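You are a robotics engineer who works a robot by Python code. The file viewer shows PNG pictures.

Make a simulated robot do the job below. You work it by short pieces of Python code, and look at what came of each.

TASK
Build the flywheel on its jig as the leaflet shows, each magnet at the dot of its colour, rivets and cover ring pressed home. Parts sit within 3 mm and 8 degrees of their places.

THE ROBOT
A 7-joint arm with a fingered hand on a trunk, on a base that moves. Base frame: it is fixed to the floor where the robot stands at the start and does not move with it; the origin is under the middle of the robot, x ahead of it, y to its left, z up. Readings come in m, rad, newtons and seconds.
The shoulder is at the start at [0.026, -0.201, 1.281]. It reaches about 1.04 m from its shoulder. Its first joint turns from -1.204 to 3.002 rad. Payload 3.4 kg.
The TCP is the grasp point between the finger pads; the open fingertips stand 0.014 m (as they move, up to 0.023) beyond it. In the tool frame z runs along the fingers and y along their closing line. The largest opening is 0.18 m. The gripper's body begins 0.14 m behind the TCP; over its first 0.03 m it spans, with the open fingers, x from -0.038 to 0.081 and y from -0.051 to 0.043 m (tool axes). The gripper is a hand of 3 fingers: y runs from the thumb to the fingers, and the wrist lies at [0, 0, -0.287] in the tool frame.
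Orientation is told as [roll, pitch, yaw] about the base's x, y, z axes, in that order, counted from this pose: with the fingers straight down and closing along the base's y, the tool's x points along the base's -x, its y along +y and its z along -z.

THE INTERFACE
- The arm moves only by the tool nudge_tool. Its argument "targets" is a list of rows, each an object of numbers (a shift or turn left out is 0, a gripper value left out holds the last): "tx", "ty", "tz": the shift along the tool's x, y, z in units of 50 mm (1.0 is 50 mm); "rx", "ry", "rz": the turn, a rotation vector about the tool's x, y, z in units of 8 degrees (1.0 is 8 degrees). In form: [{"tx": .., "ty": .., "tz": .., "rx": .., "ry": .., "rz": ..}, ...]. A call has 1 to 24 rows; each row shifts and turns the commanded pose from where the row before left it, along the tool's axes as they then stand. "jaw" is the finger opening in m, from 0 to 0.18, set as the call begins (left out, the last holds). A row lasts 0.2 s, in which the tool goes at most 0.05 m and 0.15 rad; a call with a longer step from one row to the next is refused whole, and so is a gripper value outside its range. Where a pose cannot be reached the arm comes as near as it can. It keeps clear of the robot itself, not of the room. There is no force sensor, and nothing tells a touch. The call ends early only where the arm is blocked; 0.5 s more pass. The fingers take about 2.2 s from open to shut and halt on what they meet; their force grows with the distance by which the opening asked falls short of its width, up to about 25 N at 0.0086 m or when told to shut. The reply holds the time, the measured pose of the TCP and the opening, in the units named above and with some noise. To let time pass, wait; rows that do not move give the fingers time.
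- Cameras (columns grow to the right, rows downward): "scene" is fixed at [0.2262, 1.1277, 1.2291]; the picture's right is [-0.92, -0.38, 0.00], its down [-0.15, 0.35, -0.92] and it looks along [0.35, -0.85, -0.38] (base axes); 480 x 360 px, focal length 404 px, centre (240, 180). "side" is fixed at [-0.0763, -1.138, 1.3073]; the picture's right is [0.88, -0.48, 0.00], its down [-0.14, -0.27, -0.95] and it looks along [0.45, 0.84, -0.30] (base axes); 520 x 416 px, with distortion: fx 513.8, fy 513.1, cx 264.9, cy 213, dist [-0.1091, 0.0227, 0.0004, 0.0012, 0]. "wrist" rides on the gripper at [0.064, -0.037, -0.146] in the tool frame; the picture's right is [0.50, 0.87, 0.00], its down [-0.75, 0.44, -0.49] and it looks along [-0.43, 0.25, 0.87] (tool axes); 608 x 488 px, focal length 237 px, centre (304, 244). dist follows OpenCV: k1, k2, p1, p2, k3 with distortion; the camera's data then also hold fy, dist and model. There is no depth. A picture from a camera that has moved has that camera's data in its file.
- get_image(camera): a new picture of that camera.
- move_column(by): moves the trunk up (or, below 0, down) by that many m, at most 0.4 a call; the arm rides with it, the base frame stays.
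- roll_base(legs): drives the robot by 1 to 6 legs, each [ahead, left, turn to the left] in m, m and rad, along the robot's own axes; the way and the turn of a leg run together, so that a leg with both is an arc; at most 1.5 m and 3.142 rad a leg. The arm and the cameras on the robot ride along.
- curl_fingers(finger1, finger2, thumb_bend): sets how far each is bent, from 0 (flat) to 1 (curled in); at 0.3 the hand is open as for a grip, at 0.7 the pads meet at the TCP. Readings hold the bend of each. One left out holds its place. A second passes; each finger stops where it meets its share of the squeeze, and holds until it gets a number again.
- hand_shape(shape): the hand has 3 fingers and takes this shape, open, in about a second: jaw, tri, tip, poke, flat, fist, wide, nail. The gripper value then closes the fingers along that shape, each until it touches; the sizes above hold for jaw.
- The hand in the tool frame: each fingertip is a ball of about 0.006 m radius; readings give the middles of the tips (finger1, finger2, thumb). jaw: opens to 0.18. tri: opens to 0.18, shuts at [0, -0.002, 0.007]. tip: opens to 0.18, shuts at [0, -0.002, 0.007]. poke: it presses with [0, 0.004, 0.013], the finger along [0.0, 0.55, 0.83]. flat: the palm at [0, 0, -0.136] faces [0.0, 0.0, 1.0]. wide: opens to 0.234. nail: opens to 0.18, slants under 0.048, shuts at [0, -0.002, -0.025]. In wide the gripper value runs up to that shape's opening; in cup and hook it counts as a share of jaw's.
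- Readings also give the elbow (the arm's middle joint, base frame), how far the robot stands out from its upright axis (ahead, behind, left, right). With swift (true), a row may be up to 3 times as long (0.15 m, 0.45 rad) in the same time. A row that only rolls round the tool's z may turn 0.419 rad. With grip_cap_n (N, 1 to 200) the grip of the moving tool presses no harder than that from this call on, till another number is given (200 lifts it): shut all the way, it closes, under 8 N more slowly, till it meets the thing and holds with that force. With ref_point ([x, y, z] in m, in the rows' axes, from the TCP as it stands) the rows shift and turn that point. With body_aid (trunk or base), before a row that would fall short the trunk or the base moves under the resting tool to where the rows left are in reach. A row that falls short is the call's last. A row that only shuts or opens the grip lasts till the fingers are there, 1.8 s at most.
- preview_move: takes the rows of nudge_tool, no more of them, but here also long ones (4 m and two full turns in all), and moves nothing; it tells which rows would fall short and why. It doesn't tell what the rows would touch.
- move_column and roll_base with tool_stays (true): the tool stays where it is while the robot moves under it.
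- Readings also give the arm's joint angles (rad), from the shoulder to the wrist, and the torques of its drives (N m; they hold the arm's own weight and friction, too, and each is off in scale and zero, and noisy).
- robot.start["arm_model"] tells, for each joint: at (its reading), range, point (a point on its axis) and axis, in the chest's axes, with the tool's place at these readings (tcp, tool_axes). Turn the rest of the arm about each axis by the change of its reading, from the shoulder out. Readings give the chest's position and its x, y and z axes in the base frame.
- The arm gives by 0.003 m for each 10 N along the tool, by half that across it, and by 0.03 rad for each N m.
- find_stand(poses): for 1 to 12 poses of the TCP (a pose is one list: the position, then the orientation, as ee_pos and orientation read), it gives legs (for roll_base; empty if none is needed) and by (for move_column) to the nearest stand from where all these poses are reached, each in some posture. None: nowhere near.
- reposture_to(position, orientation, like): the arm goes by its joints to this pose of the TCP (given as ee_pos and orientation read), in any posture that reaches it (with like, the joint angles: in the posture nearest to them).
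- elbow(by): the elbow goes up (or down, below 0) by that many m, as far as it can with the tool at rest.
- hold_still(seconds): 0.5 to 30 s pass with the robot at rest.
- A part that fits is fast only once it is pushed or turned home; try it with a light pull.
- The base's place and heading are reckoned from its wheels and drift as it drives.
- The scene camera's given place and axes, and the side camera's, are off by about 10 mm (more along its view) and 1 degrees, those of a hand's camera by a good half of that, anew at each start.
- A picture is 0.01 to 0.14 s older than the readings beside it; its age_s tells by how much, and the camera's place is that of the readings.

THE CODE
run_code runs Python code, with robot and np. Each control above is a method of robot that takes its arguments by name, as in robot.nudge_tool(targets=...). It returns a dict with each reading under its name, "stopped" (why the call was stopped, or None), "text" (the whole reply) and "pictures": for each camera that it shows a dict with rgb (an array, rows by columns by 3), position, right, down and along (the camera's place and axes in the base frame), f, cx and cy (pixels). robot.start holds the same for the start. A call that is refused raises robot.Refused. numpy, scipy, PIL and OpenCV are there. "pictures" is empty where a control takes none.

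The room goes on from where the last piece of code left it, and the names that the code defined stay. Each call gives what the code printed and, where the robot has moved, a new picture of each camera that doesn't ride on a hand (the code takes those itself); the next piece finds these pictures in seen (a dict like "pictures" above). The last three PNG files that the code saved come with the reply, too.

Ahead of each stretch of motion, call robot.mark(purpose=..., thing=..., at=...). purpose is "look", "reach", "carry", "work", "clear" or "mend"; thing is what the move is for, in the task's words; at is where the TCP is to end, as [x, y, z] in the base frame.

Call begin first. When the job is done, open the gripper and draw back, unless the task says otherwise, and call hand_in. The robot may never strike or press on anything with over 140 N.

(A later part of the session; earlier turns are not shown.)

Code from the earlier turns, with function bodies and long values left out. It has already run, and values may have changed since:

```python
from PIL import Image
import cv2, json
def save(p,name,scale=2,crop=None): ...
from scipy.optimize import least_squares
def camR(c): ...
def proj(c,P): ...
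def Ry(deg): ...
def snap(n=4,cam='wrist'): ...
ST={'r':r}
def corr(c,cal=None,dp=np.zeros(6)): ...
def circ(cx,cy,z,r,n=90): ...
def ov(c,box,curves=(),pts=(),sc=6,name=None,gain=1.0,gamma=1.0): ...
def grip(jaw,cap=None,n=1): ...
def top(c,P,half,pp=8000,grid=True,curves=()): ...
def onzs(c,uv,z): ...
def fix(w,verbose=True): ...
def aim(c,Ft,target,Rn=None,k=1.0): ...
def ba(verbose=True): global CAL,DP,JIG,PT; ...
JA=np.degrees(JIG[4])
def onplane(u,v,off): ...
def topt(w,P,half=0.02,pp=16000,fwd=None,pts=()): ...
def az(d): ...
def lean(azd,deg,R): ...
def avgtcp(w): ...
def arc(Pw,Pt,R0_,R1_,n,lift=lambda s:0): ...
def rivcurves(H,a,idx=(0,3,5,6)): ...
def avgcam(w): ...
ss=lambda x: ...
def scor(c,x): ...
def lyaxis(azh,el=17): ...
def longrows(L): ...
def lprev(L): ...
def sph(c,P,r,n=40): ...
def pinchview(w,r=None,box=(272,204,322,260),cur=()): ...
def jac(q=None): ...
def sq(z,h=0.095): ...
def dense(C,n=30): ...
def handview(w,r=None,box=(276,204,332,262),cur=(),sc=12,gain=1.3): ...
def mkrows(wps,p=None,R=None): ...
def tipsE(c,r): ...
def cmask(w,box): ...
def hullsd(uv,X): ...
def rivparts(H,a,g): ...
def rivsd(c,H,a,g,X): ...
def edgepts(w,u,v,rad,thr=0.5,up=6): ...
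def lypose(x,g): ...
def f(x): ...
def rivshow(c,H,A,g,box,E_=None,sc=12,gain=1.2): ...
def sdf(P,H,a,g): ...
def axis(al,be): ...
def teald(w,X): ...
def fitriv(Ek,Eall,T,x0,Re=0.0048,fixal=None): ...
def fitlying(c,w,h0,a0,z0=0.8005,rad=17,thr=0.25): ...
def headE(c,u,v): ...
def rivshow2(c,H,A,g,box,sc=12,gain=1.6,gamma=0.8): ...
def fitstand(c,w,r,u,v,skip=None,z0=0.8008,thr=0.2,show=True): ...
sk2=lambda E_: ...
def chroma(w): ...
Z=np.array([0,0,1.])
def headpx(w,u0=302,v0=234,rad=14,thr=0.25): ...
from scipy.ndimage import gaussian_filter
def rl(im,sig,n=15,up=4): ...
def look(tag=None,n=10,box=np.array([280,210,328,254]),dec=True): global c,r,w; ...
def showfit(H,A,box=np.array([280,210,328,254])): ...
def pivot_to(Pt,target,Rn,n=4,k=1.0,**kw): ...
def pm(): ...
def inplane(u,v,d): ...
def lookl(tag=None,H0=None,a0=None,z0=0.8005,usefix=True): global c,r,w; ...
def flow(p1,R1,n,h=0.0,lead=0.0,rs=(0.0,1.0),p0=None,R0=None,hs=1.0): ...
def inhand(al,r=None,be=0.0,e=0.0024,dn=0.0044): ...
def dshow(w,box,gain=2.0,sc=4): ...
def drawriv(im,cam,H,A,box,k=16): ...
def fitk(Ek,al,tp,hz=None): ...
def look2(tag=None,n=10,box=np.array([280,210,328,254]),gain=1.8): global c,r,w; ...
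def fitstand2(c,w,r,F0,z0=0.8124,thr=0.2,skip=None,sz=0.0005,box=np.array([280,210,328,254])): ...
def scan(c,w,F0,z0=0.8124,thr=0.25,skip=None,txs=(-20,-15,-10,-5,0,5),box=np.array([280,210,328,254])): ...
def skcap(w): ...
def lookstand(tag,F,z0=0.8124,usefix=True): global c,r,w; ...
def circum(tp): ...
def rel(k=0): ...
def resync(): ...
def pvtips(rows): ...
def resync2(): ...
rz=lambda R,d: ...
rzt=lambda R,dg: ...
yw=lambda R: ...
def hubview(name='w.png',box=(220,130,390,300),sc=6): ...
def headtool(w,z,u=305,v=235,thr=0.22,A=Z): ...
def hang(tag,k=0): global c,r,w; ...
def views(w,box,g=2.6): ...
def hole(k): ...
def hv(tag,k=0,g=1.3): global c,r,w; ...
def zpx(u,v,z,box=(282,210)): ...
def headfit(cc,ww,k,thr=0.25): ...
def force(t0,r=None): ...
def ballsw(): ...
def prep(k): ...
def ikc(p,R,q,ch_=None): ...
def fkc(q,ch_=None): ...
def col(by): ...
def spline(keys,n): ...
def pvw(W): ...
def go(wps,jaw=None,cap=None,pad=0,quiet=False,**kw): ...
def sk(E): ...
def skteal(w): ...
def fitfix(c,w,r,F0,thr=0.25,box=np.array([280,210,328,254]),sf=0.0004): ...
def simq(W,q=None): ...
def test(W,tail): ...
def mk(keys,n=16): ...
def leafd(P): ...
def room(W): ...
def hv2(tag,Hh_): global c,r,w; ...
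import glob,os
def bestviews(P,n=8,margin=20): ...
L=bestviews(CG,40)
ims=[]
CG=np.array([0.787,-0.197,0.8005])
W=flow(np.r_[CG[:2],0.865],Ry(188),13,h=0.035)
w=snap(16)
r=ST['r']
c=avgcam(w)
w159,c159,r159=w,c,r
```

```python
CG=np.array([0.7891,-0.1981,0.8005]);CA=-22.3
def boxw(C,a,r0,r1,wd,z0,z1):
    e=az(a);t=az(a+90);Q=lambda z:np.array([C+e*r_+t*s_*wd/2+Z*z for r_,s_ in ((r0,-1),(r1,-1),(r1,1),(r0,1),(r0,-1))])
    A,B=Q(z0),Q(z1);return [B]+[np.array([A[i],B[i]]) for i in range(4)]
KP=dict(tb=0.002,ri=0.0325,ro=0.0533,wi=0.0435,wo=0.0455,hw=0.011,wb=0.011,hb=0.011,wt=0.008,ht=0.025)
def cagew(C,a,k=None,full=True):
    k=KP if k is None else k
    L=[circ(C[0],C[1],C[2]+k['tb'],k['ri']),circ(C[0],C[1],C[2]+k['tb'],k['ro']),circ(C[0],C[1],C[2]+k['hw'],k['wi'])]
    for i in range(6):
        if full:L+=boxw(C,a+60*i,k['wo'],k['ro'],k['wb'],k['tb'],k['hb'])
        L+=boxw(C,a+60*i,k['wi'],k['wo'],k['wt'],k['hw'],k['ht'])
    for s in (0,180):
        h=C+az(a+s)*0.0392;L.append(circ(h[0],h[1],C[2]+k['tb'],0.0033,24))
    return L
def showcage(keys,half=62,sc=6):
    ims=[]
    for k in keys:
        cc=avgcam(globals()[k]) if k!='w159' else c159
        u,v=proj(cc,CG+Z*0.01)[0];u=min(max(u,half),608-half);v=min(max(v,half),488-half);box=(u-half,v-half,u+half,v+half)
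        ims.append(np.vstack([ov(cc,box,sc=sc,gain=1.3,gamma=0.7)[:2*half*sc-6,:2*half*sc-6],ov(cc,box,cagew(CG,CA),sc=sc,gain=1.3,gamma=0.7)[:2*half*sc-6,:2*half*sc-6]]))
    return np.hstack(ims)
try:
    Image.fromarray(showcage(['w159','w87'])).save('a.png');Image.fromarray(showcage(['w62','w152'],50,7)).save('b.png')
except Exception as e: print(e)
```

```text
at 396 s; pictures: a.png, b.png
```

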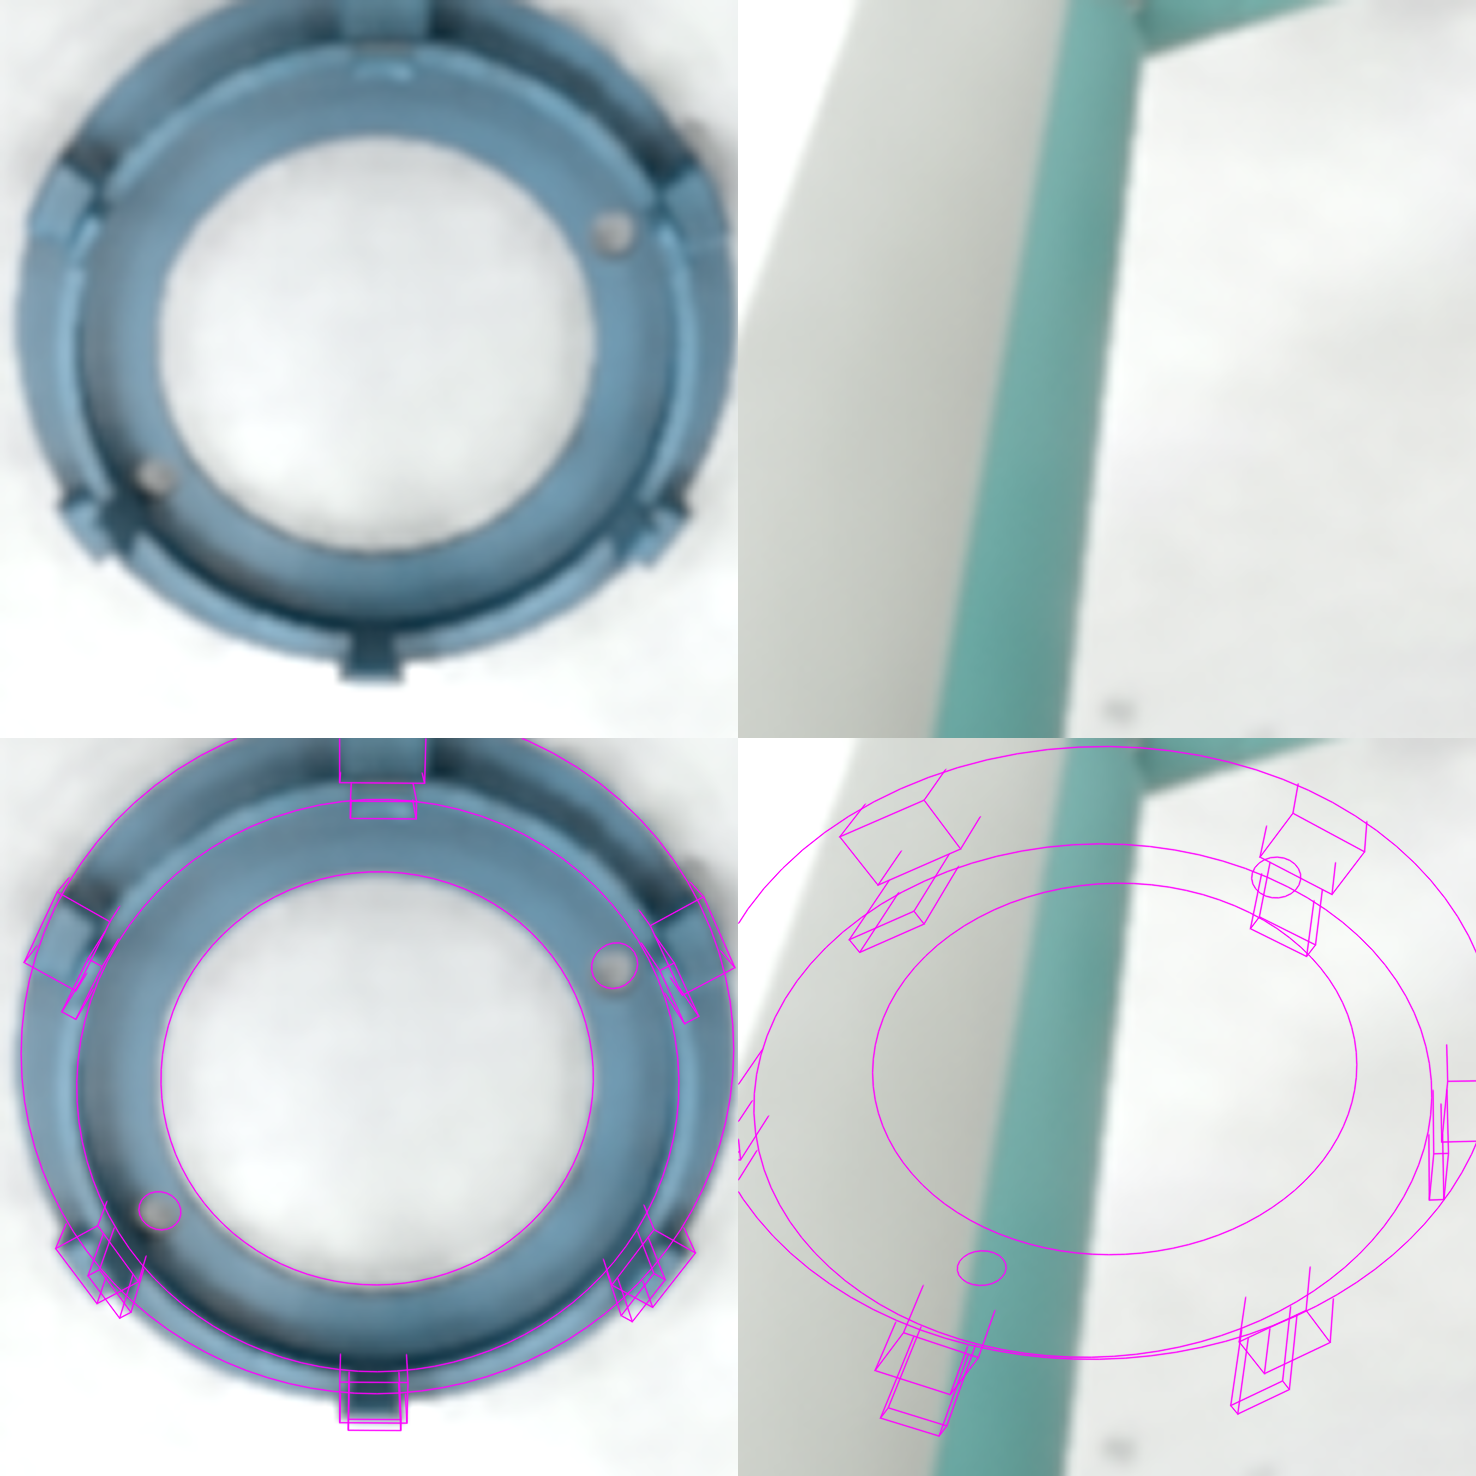

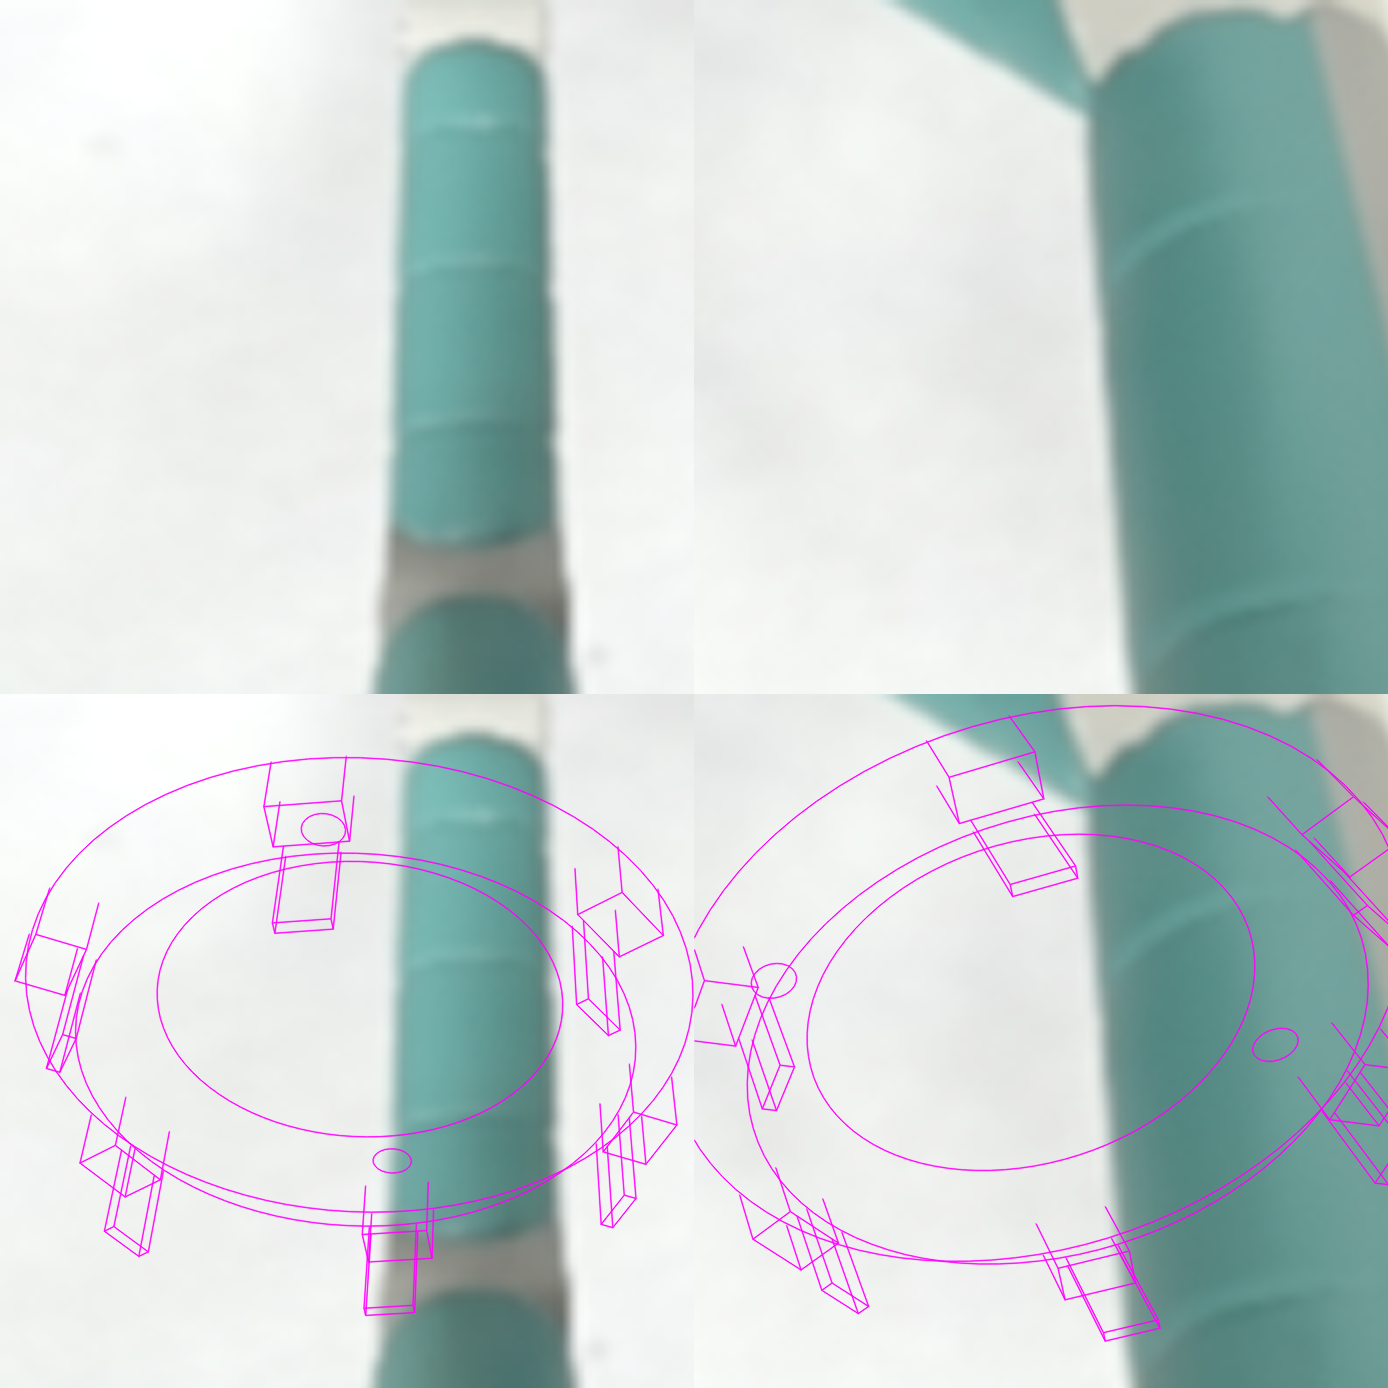

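```python
def showcage(keys,half=62,sc=6):
    ims=[]
    for k in keys:
        cc=corr(globals()[k]) if k!='w159' else c159
        u,v=proj(cc,CG+Z*0.01)[0];u=min(max(u,half),608-half);v=min(max(v,half),488-half);box=(u-half,v-half,u+half,v+half)
        ims.append(np.vstack([ov(cc,box,sc=sc,gain=1.3,gamma=0.7)[:2*half*sc-6,:2*half*sc-6],ov(cc,box,cagew(CG,CA),sc=sc,gain=1.3,gamma=0.7)[:2*half*sc-6,:2*half*sc-6]]))
    return np.hstack(ims)
KP.update(ht=0.022,ro=0.0537,wi=0.0437,wo=0.0457)
Image.fromarray(showcage(['w95','w87'],70,5)).save('a.png');Image.fromarray(showcage(['w62','w152'],50,7)).save('b.png')
```

```text
at 396 s; pictures: a.png, b.png
```

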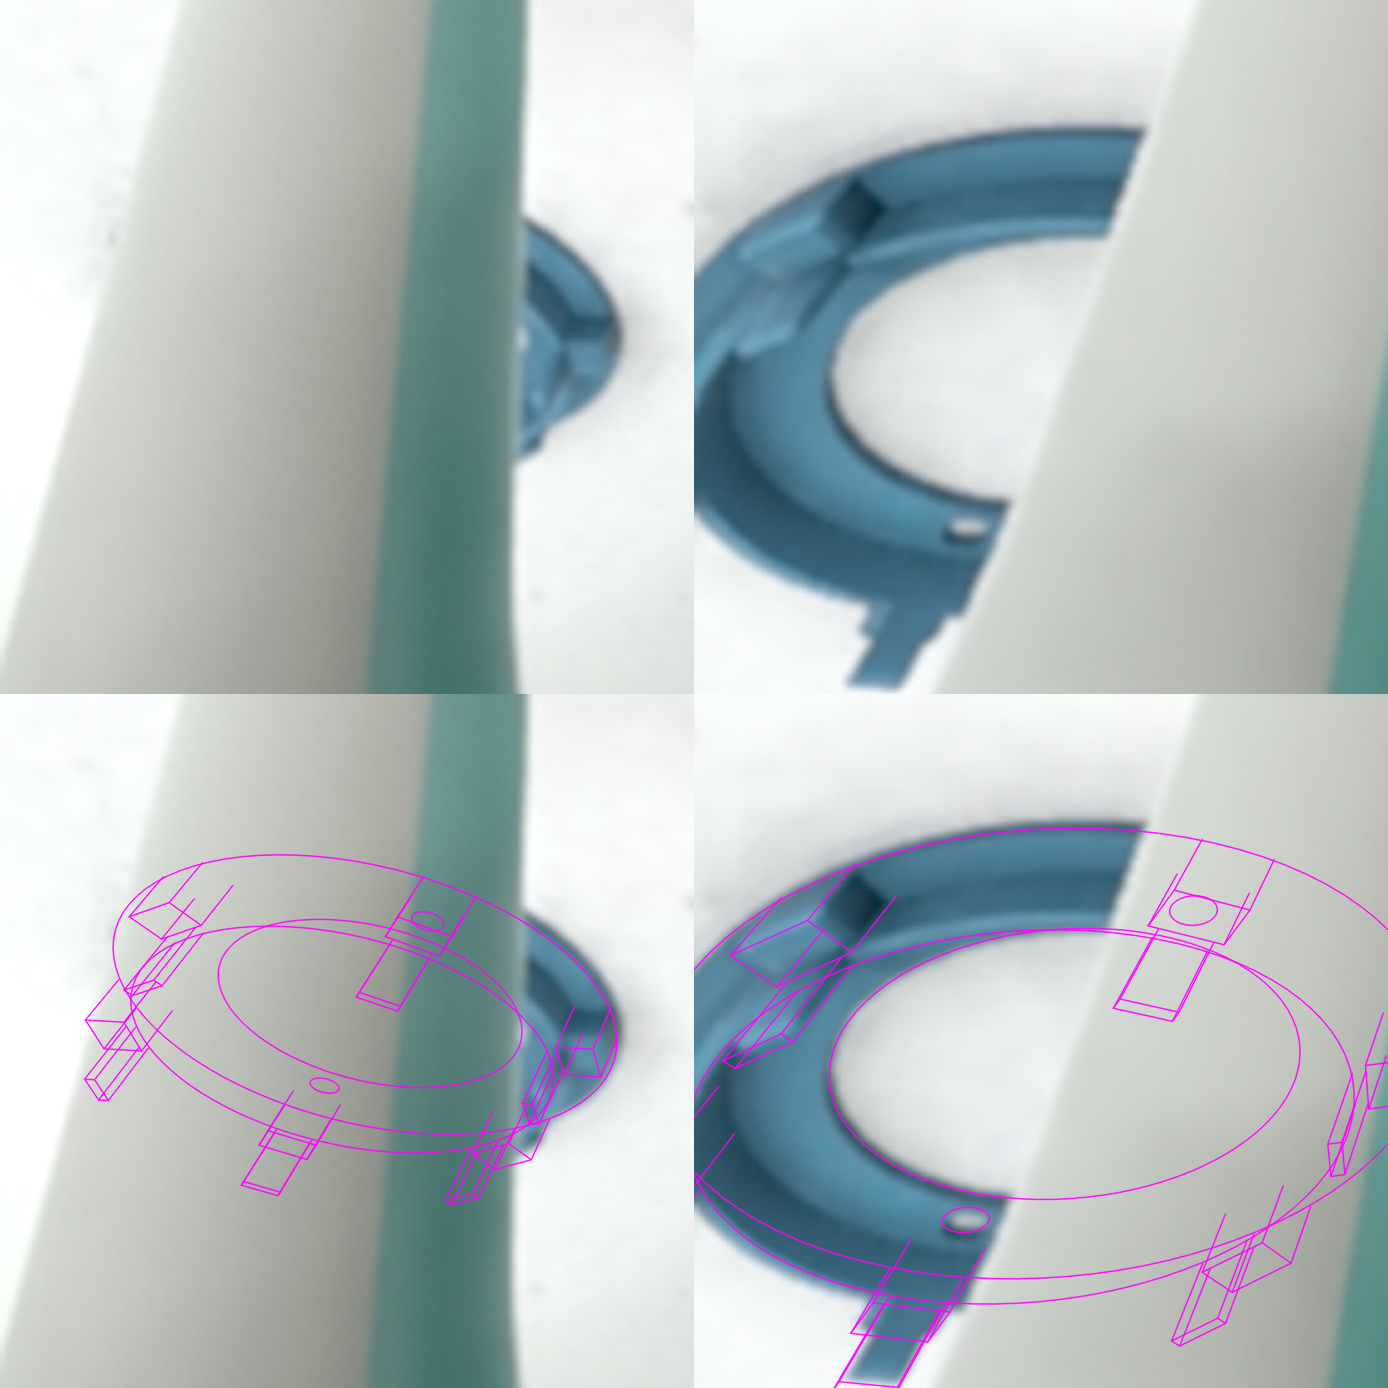

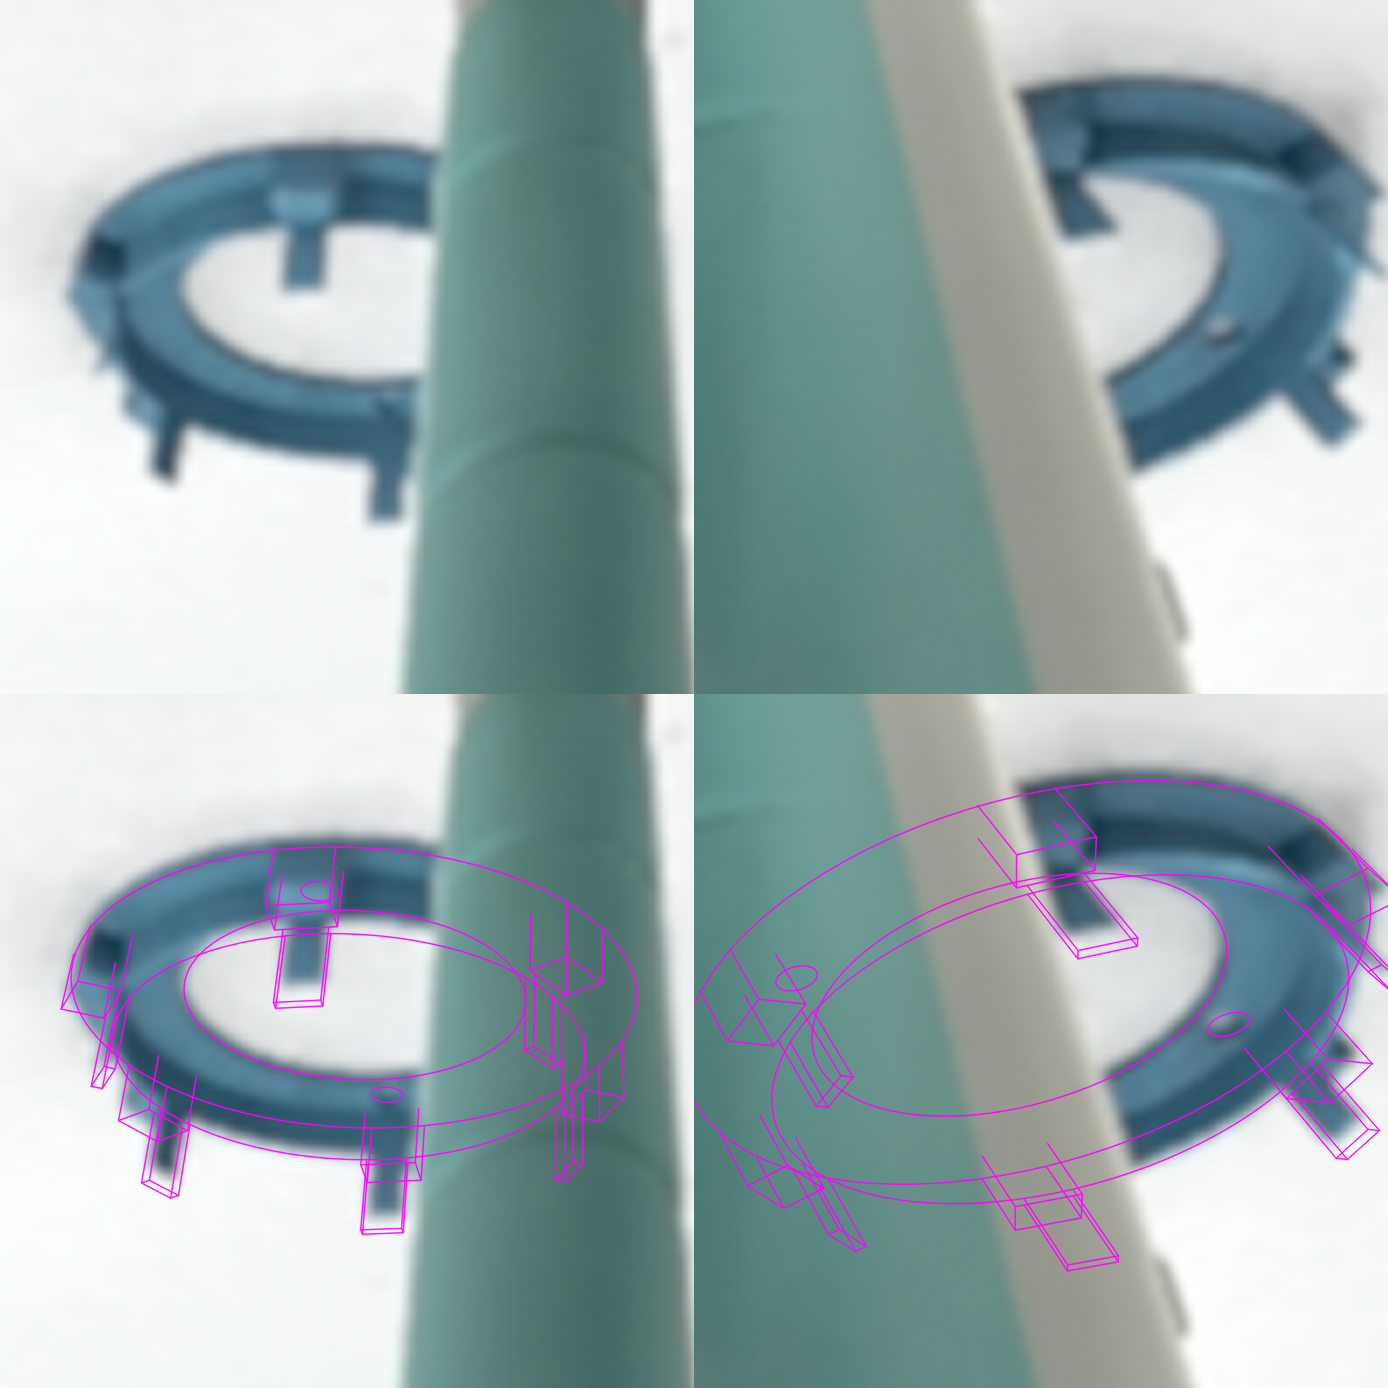

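```python
KP.update(ht=0.0195,hw=0.009,hb=0.009,wt=0.007,wb=0.010,wo=0.0454)
tgt=aim(c,np.array([0,0,0.0073]),CG+Z*0.0178,Ry(187.8))
robot.mark(purpose='reach',thing='cage',at=list(tgt))
pA=ST['p'].copy()
go([(np.r_[tgt[:2],pA[2]-0.015],Ry(187.8)),(np.r_[tgt[:2],pA[2]-0.03],None),(tgt,None)],jaw=0.104)
w=snap(12);r=ST['r'];c=avgcam(w);w160,c160,r160=w,c,r;print(c['tcp'],r['fingertips'])
def bluefit(c,w,C0,tb=0.002):
    """centre from the inner edge, azimuth from the pin holes"""
    im=gaussian_filter(w['rgb'],(0.4,0.4,0));bl=(im[...,2]-im[...,0])/(im.sum(2)/3+10);Pn=[]
    from scipy.ndimage import map_coordinates as mc
    lum=im.mean(2)
    for a in range(0,360,5):
        rr=np.linspace(0.027,0.037,41);uv=proj(c,C0+Z*tb+rr[:,None]*az(a));v=mc(lum,[uv[:,1]-0.5,uv[:,0]-0.5],order=1);b=mc(bl,[uv[:,1]-0.5,uv[:,0]-0.5],order=1)
        if b[-4:].mean()<0.25 or b[:4].mean()>0.15: continue
        th=(v[:6].mean()+v[-6:].mean())/2;i=np.argmax(v<th)
        if i>0:Pn.append(C0[:2]+az(a)[:2]*np.interp(th,[v[i],v[i-1]],[rr[i],rr[i-1]]))
    Pn=np.array(Pn);s=least_squares(lambda x:(np.linalg.norm(Pn-x[:2],axis=1)-x[2])/0.0003,np.r_[C0[:2],0.0325],loss='soft_l1',x_scale=0.001)
    print('n',len(Pn),'centre',s.x[:2],'R %.4f rms %.2f'%(s.x[2],0.3*np.sqrt(np.mean(s.fun**2))));return np.r_[s.x[:2],C0[2]]
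bluefit(c159,w159,CG);C2=bluefit(c,w,CG)
TT=ballsw()-C2;print('R',np.linalg.norm(TT[:,:2],axis=1)*1000,'az',np.degrees(np.arctan2(TT[:,1],TT[:,0])),'h',TT[:,2]*1000)
Image.fromarray(ov(c,(190,120,420,320),cagew(C2,CA),sc=5,gain=1.2,gamma=0.8)).save('a.png')
```

```text
t 396.9 pos [ 0.7901 -0.1984  0.8278] err mm [ 0.9  0.6 -0.3] rot err deg [ 0.23 -0.03 -0.15] w 0.1035 q [ 0.88  1.7  -1.63  1.06 -1.06  0.98 -1.82] stopped None
[ 0.7902 -0.1984  0.8275] [[0.0498, 0.0293, 0.0074], [-0.0498, 0.0293, 0.0083], [0.0001, -0.0584, 0.007]]
n 70 centre [ 0.7888 -0.1982] R 0.0323 rms 0.21
n 70 centre [ 0.789  -0.1978] R 0.0322 rms 0.18
R [59.1396 57.166  57.6758] az [ -22.8445 -140.6263   96.4606] h [19.5049 18.6707 20.1413]
at 397 s; pictures: scene, side, a.png
```

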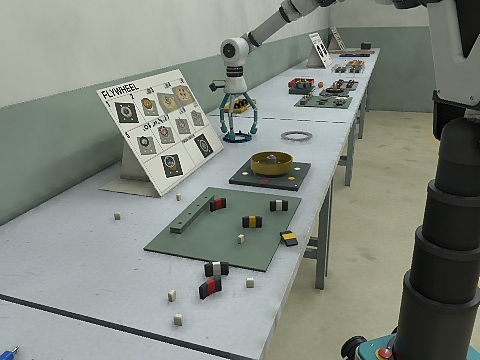

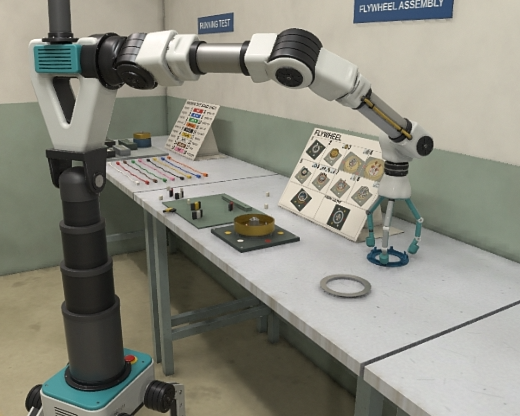

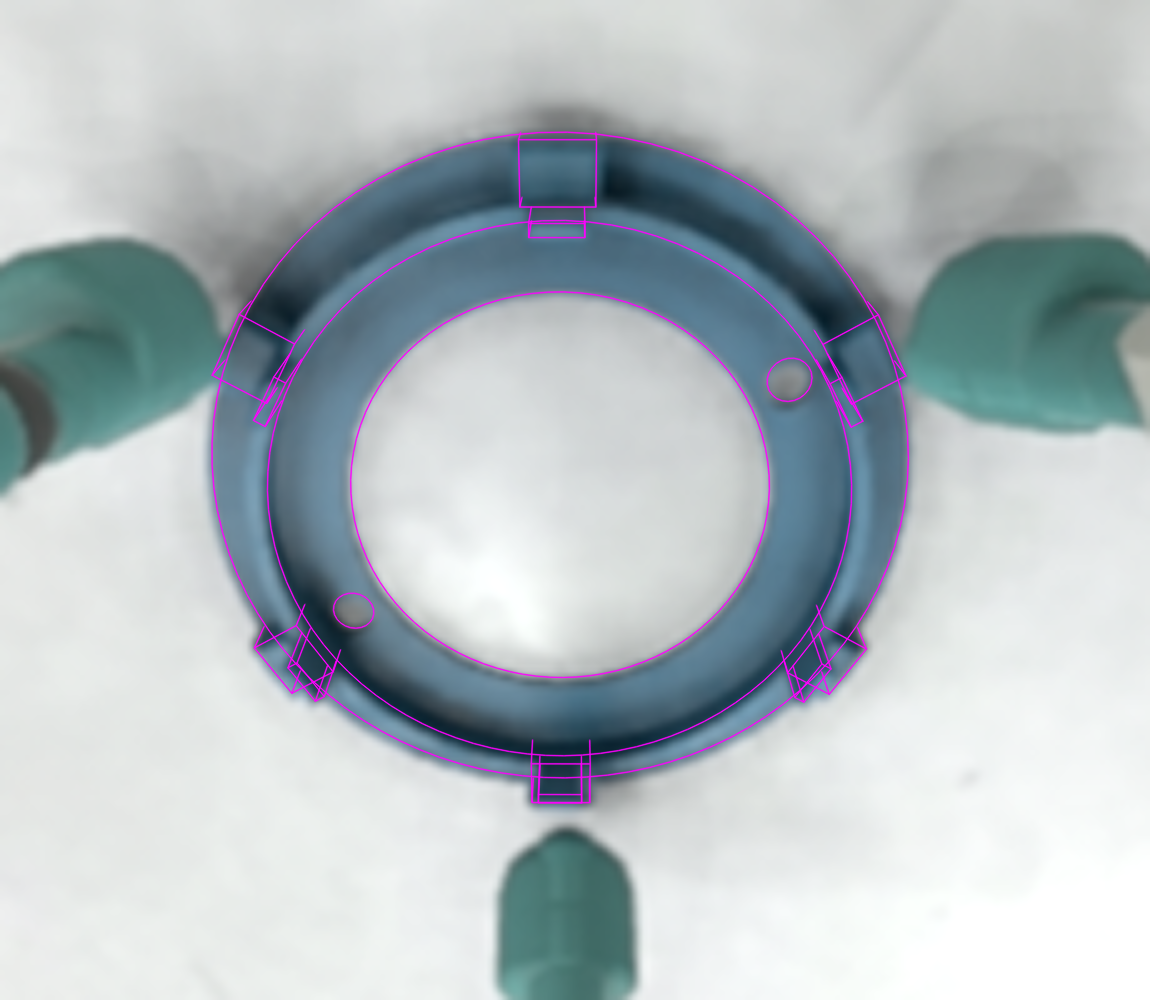

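```python
CG=C2.copy()
go([(ST['p']+np.array([-0.001,0.0005,-0.0030]),None)])
w=snap(6);r=ST['r'];c=avgcam(w);C2=bluefit(c,w,CG)
TT=ballsw()-C2;print('R',np.linalg.norm(TT[:,:2],axis=1)*1000,'az',np.degrees(np.arctan2(TT[:,1],TT[:,0])),'h',TT[:,2]*1000)
if TT[:,2].max()<0.0185 and TT[:,2].min()>0.0142:
    grip(0.07,8)
    w=snap(12);r=ST['r'];c=avgcam(w);w161,c161,r161=w,c,r;C2=bluefit(c,w,CG)
    TT=ballsw()-C2;print('R',np.linalg.norm(TT[:,:2],axis=1)*1000,'az',np.degrees(np.arctan2(TT[:,1],TT[:,0])),'h',TT[:,2]*1000)
    Image.fromarray(ov(c,(190,120,420,320),cagew(C2,CA),sc=5,gain=1.2,gamma=0.8)).save('a.png')
```

```text
t 397.5 pos [ 0.7893 -0.1991  0.8257] err mm [ 1.1 -0.6  0.6] rot err deg [ 0.12 -0.04 -0.15] w 0.1034 q [ 0.88  1.7  -1.64  1.06 -1.05  0.97 -1.82] stopped None
n 70 centre [ 0.789  -0.1982] R 0.0322 rms 0.19
R [58.1464 57.8958 57.9088] az [ -23.1885 -141.4019   97.4229] h [16.6337 15.5772 17.1813]
t 398.6 pos [ 0.7892 -0.1991  0.8256] err mm [ 1.  -0.6  0.5] rot err deg [ 0.12 -0.04 -0.15] w 0.0875 q [ 0.88  1.7  -1.64  1.06 -1.05  0.97 -1.82] stopped None
tips [[0.0435, 0.0251, 0.0071], [-0.0441, 0.0262, 0.0079], [-0.0004, -0.0508, 0.007]] [0.51, 0.5, 0.51]
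n 70 centre [ 0.7892 -0.1988] R 0.0322 rms 0.20
R [50.0438 51.2017 51.0555] az [ -22.1372 -141.9219   98.1708] h [16.8437 15.9094 17.0612]
at 399 s; pictures: scene, side, a.png
```

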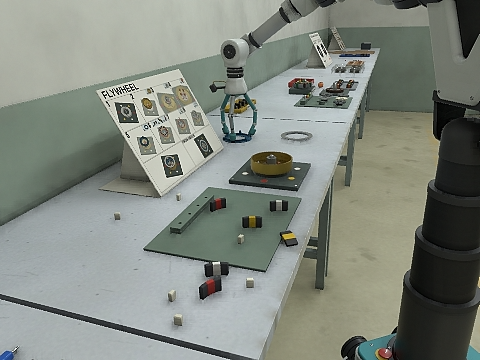

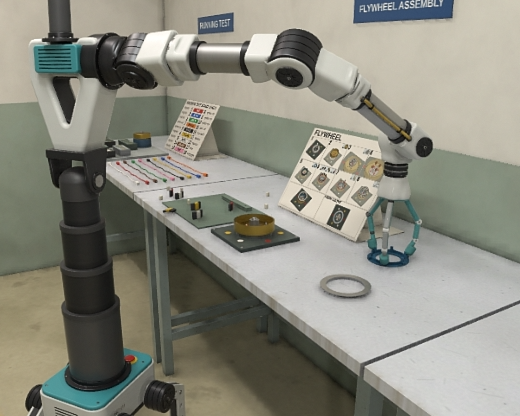

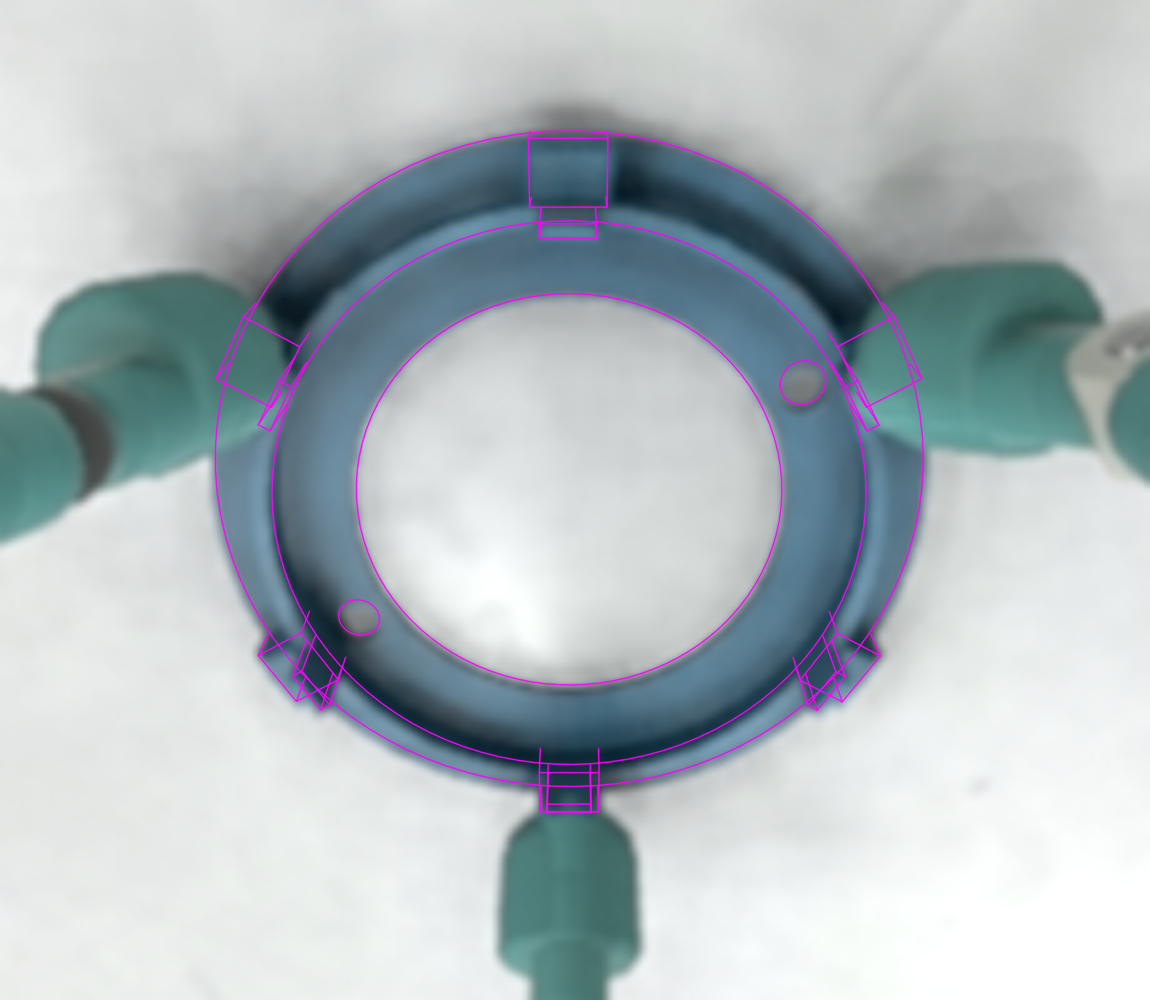

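```python
Ct=c['Rt'].T@(C2-c['tcp']);dA=CA-yw(c['Rt']);print(Ct,dA)
Rn=Ry(187.8+(JA-CA));tgt=aim(c,Ct,np.r_[JIG[:2],0.860],Rn)
pA=ST['p'].copy()
W=[(pA+Z*0.006,None),(pA+Z*0.02,None)]+flow(tgt,Rn,14,h=0.04,lead=0.05,p0=pA+Z*0.02)
print(np.array([w_[0] for w_ in W]).round(3)[-7:],len(mkrows(W)[0]),room(W))
robot.mark(purpose='carry',thing='cage',at=list(tgt))
go(W)
w=snap(14);r=ST['r'];c=fix(w);w162,c162,r162=w,c,r;t0=r['joint torques']
C3=c['tcp']+c['Rt']@Ct;A3=yw(c['Rt'])+dA;print('rel',(C3-np.r_[JIG[:2],0.854])*1000,A3-JA,r['fingertips'])
Image.fromarray(np.hstack([ov(c,(210,120,400,320),sc=4,gain=1.2,gamma=0.8),ov(c,(210,120,400,320),cagew(C3,A3)+[circ(*JIG[:2],0.854,0.0545),circ(*JIG[:2],0.854,0.058)],sc=4,gain=1.2,gamma=0.8)])).save('a.png')
```

```text
[0.     0.0003 0.0239] -209.95347093441762
[[ 0.655 -0.02   0.908]
 [ 0.629  0.014  0.909]
 [ 0.606  0.046  0.908]
 [ 0.585  0.073  0.905]
 [ 0.569  0.094  0.9  ]
 [ 0.559  0.108  0.893]
 [ 0.555  0.113  0.885]] 16 leaf 0.075 low 0.971
t 403.1 pos [0.5545 0.1148 0.8849] err mm [-0.6  1.5  0.3] rot err deg [ 0.38  0.04 -0.02] w 0.0874 q [ 0.88  1.74 -1.31  2.22 -1.76  1.15 -0.91] stopped None
fix {'dWf': 48, 'dR1': 48} dp [ 0.5  0.3  0.1  0.6 -0.4 -2.1] rd 0.0089 rms 0.17 tcp [0.5556 0.1148 0.8836]
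rel [-0.5111  1.7322  5.6104] 0.07387774097046096 [[0.0435, 0.0251, 0.0071], [-0.0441, 0.0262, 0.0079], [-0.0004, -0.0508, 0.007]]
at 403 s; pictures: scene, side, a.png
```

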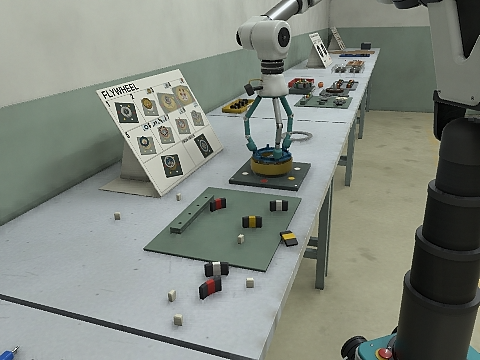

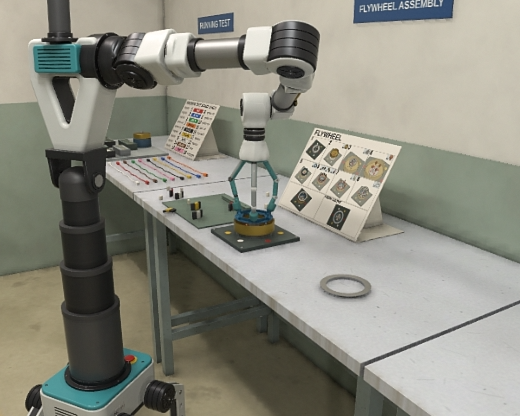

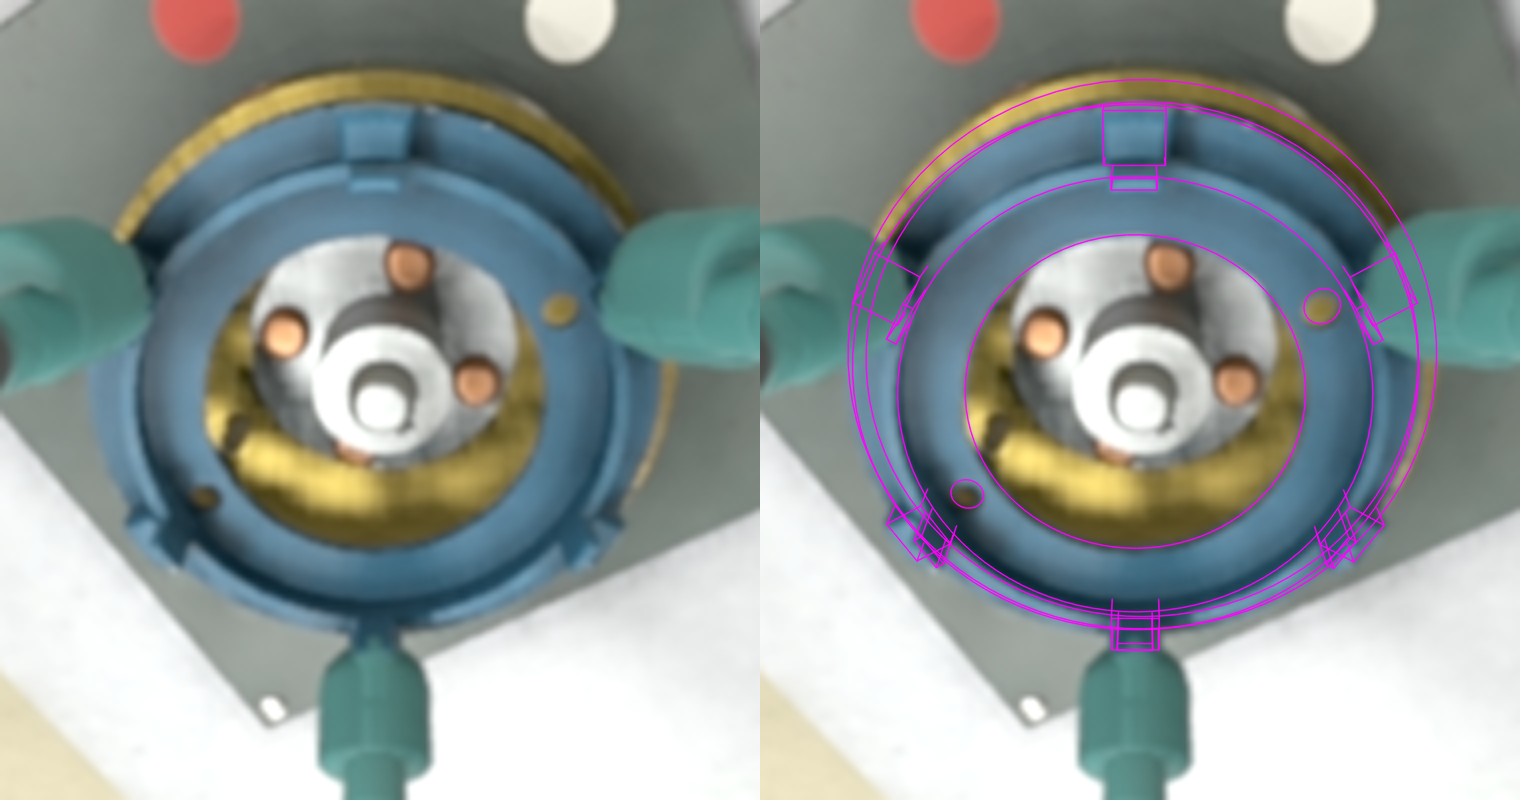

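```python
from scipy.ndimage import map_coordinates as mc
def rimpts(cc,ww,z=0.854):
    im=ww['rgb'];Pi=[];Po=[]
    ye=(im[...,0]-im[...,2]);lum=im.mean(2);teal=(im[...,1]-im[...,0])>0.12*im[...,1]
    for a in range(0,360,4):
        rr=np.linspace(0.050,0.063,53);uv=proj(cc,np.r_[JIG[:2],z]+rr[:,None]*az(a))
        if uv.min()<2 or uv[:,0].max()>605 or uv[:,1].max()>485: continue
        S_=lambda A:mc(A.astype(np.float32),[uv[:,1]-0.5,uv[:,0]-0.5],order=1)
        y=S_(ye);l=S_(lum)
        if y[20:30].mean()<30: continue
        g=np.gradient(gaussian_filter(l,1.0));i=6+np.argmax(g[6:26]);o=24+np.argmin(g[24:46])
        if g[i]>1.2:Pi.append(uv[i])
        if -g[o]>1.2:Po.append(uv[o])
    return np.array(Pi),np.array(Po)
D_=[]
for t in (158,154,156,149,152,110,121):
    cc,ww=globals()['c%d'%t],globals()['w%d'%t];Pi,Po=rimpts(cc,ww);D_.append((cc,Pi,Po))
    def f_(x,cc=cc,Pi=Pi,Po=Po,z=0.854): return np.r_[np.linalg.norm(onzs(cc,Pi,z)[:,:2]-x[:2],axis=1)-x[2],np.linalg.norm(onzs(cc,Po,z)[:,:2]-x[:2],axis=1)-x[3]]/0.0003
    s=least_squares(f_,np.r_[JIG[:2],0.0545,0.058],loss='soft_l1',x_scale=0.001);print(t,len(Pi),len(Po),((s.x[:2]-JIG[:2])*1000).round(1),(s.x[2:]*1000).round(1),round(yw(cc['Rt'])))
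s=least_squares(lambda x:np.concatenate([f_(x,cc,Pi,Po,x[4]) for cc,Pi,Po in D_]),np.r_[JIG[:2],0.0545,0.058,0.854],loss='soft_l1',x_scale=0.001);print(((s.x[:2]-JIG[:2])*1000).round(1),(s.x[2:]*1000).round(1))
ims=[]
for t in (158,149,121):
    cc=globals()['c%d'%t];L=[]
    for a in (JA,JA+180):
        h=JIG[:2]+az(a)[:2]*0.0392;L+=[circ(*h,0.8265,0.0027,24),circ(*h,0.836,0.0015,24)]
    ims.append(top(cc,np.r_[JIG[:2],0.8265],0.05,5000,curves=[onzs(cc,proj(cc,l),0.8265) for l in L]))
Image.fromarray(np.hstack(ims)).save('a.png')
```

```text
158 67 70 [0.1 1.4] [54.1 58.1] 227
154 67 66 [0.1 1.5] [54.  58.1] 227
156 70 57 [0.1 1.7] [53.9 58. ] 227
149 59 59 [1.3 0.1] [54.  57.9] 227
152 35 37 [1.2 0.3] [54.  57.8] 227
110 64 68 [0.9 0.3] [54.  58.2] 137
121 67 59 [1.1 0.2] [53.9 58.1] 137
[-0.   0.4] [ 54.7  58.8 852. ]
at 403 s; pictures: a.png
```

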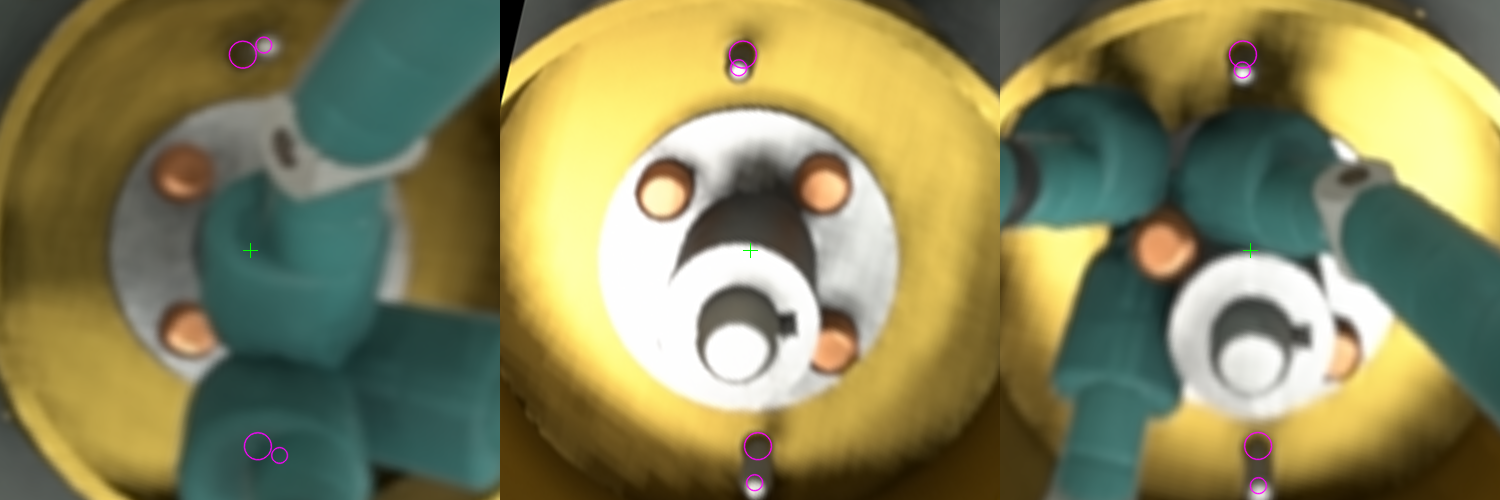

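```python
CUP=np.array([JIG[0],JIG[1]+0.0004,0.852])
def lookcage(tag):
    global w,c,r,C3,A3
    w=snap(12);r=ST['r'];c=fix(w,False);globals()['w%s'%tag]=w;globals()['c%s'%tag]=c;globals()['r%s'%tag]=r
    C3=c['tcp']+c['Rt']@Ct;A3=yw(c['Rt'])+dA;print('rel',((C3-CUP)*1000).round(1),'az %.1f'%(A3-JA),r['fingertips'],'F',force(t0),'tilt',np.degrees(c['Rt'][:2,2]).round(2))
    Image.fromarray(np.hstack([ov(c,(210,120,400,320),sc=4,gain=1.2,gamma=0.8),ov(c,(210,120,400,320),cagew(C3,A3,full=False)+[circ(*CUP,0.0547),circ(*CUP,0.0588)],sc=4,gain=1.2,gamma=0.8)])).save('a.png')
go([(aim(c,Ct,CUP+Z*0.002),None)])
lookcage(163)
```

```text
t 403.7 pos [0.5554 0.1113 0.8792] err mm [-0.2 -0.7  0.2] rot err deg [ 0.3   0.06 -0.13] w 0.0874 q [ 0.87  1.74 -1.32  2.21 -1.77  1.14 -0.91] stopped None
rel [ 0.5 -0.6  2.5] az 0.0 [[0.0437, 0.0264, 0.0068], [-0.0441, 0.0262, 0.0079], [-0.0004, -0.0508, 0.007]] F [-0.3 -0.3  0.8] tilt [-0.09  0.3 ]
at 404 s; pictures: scene, side, a.png
```

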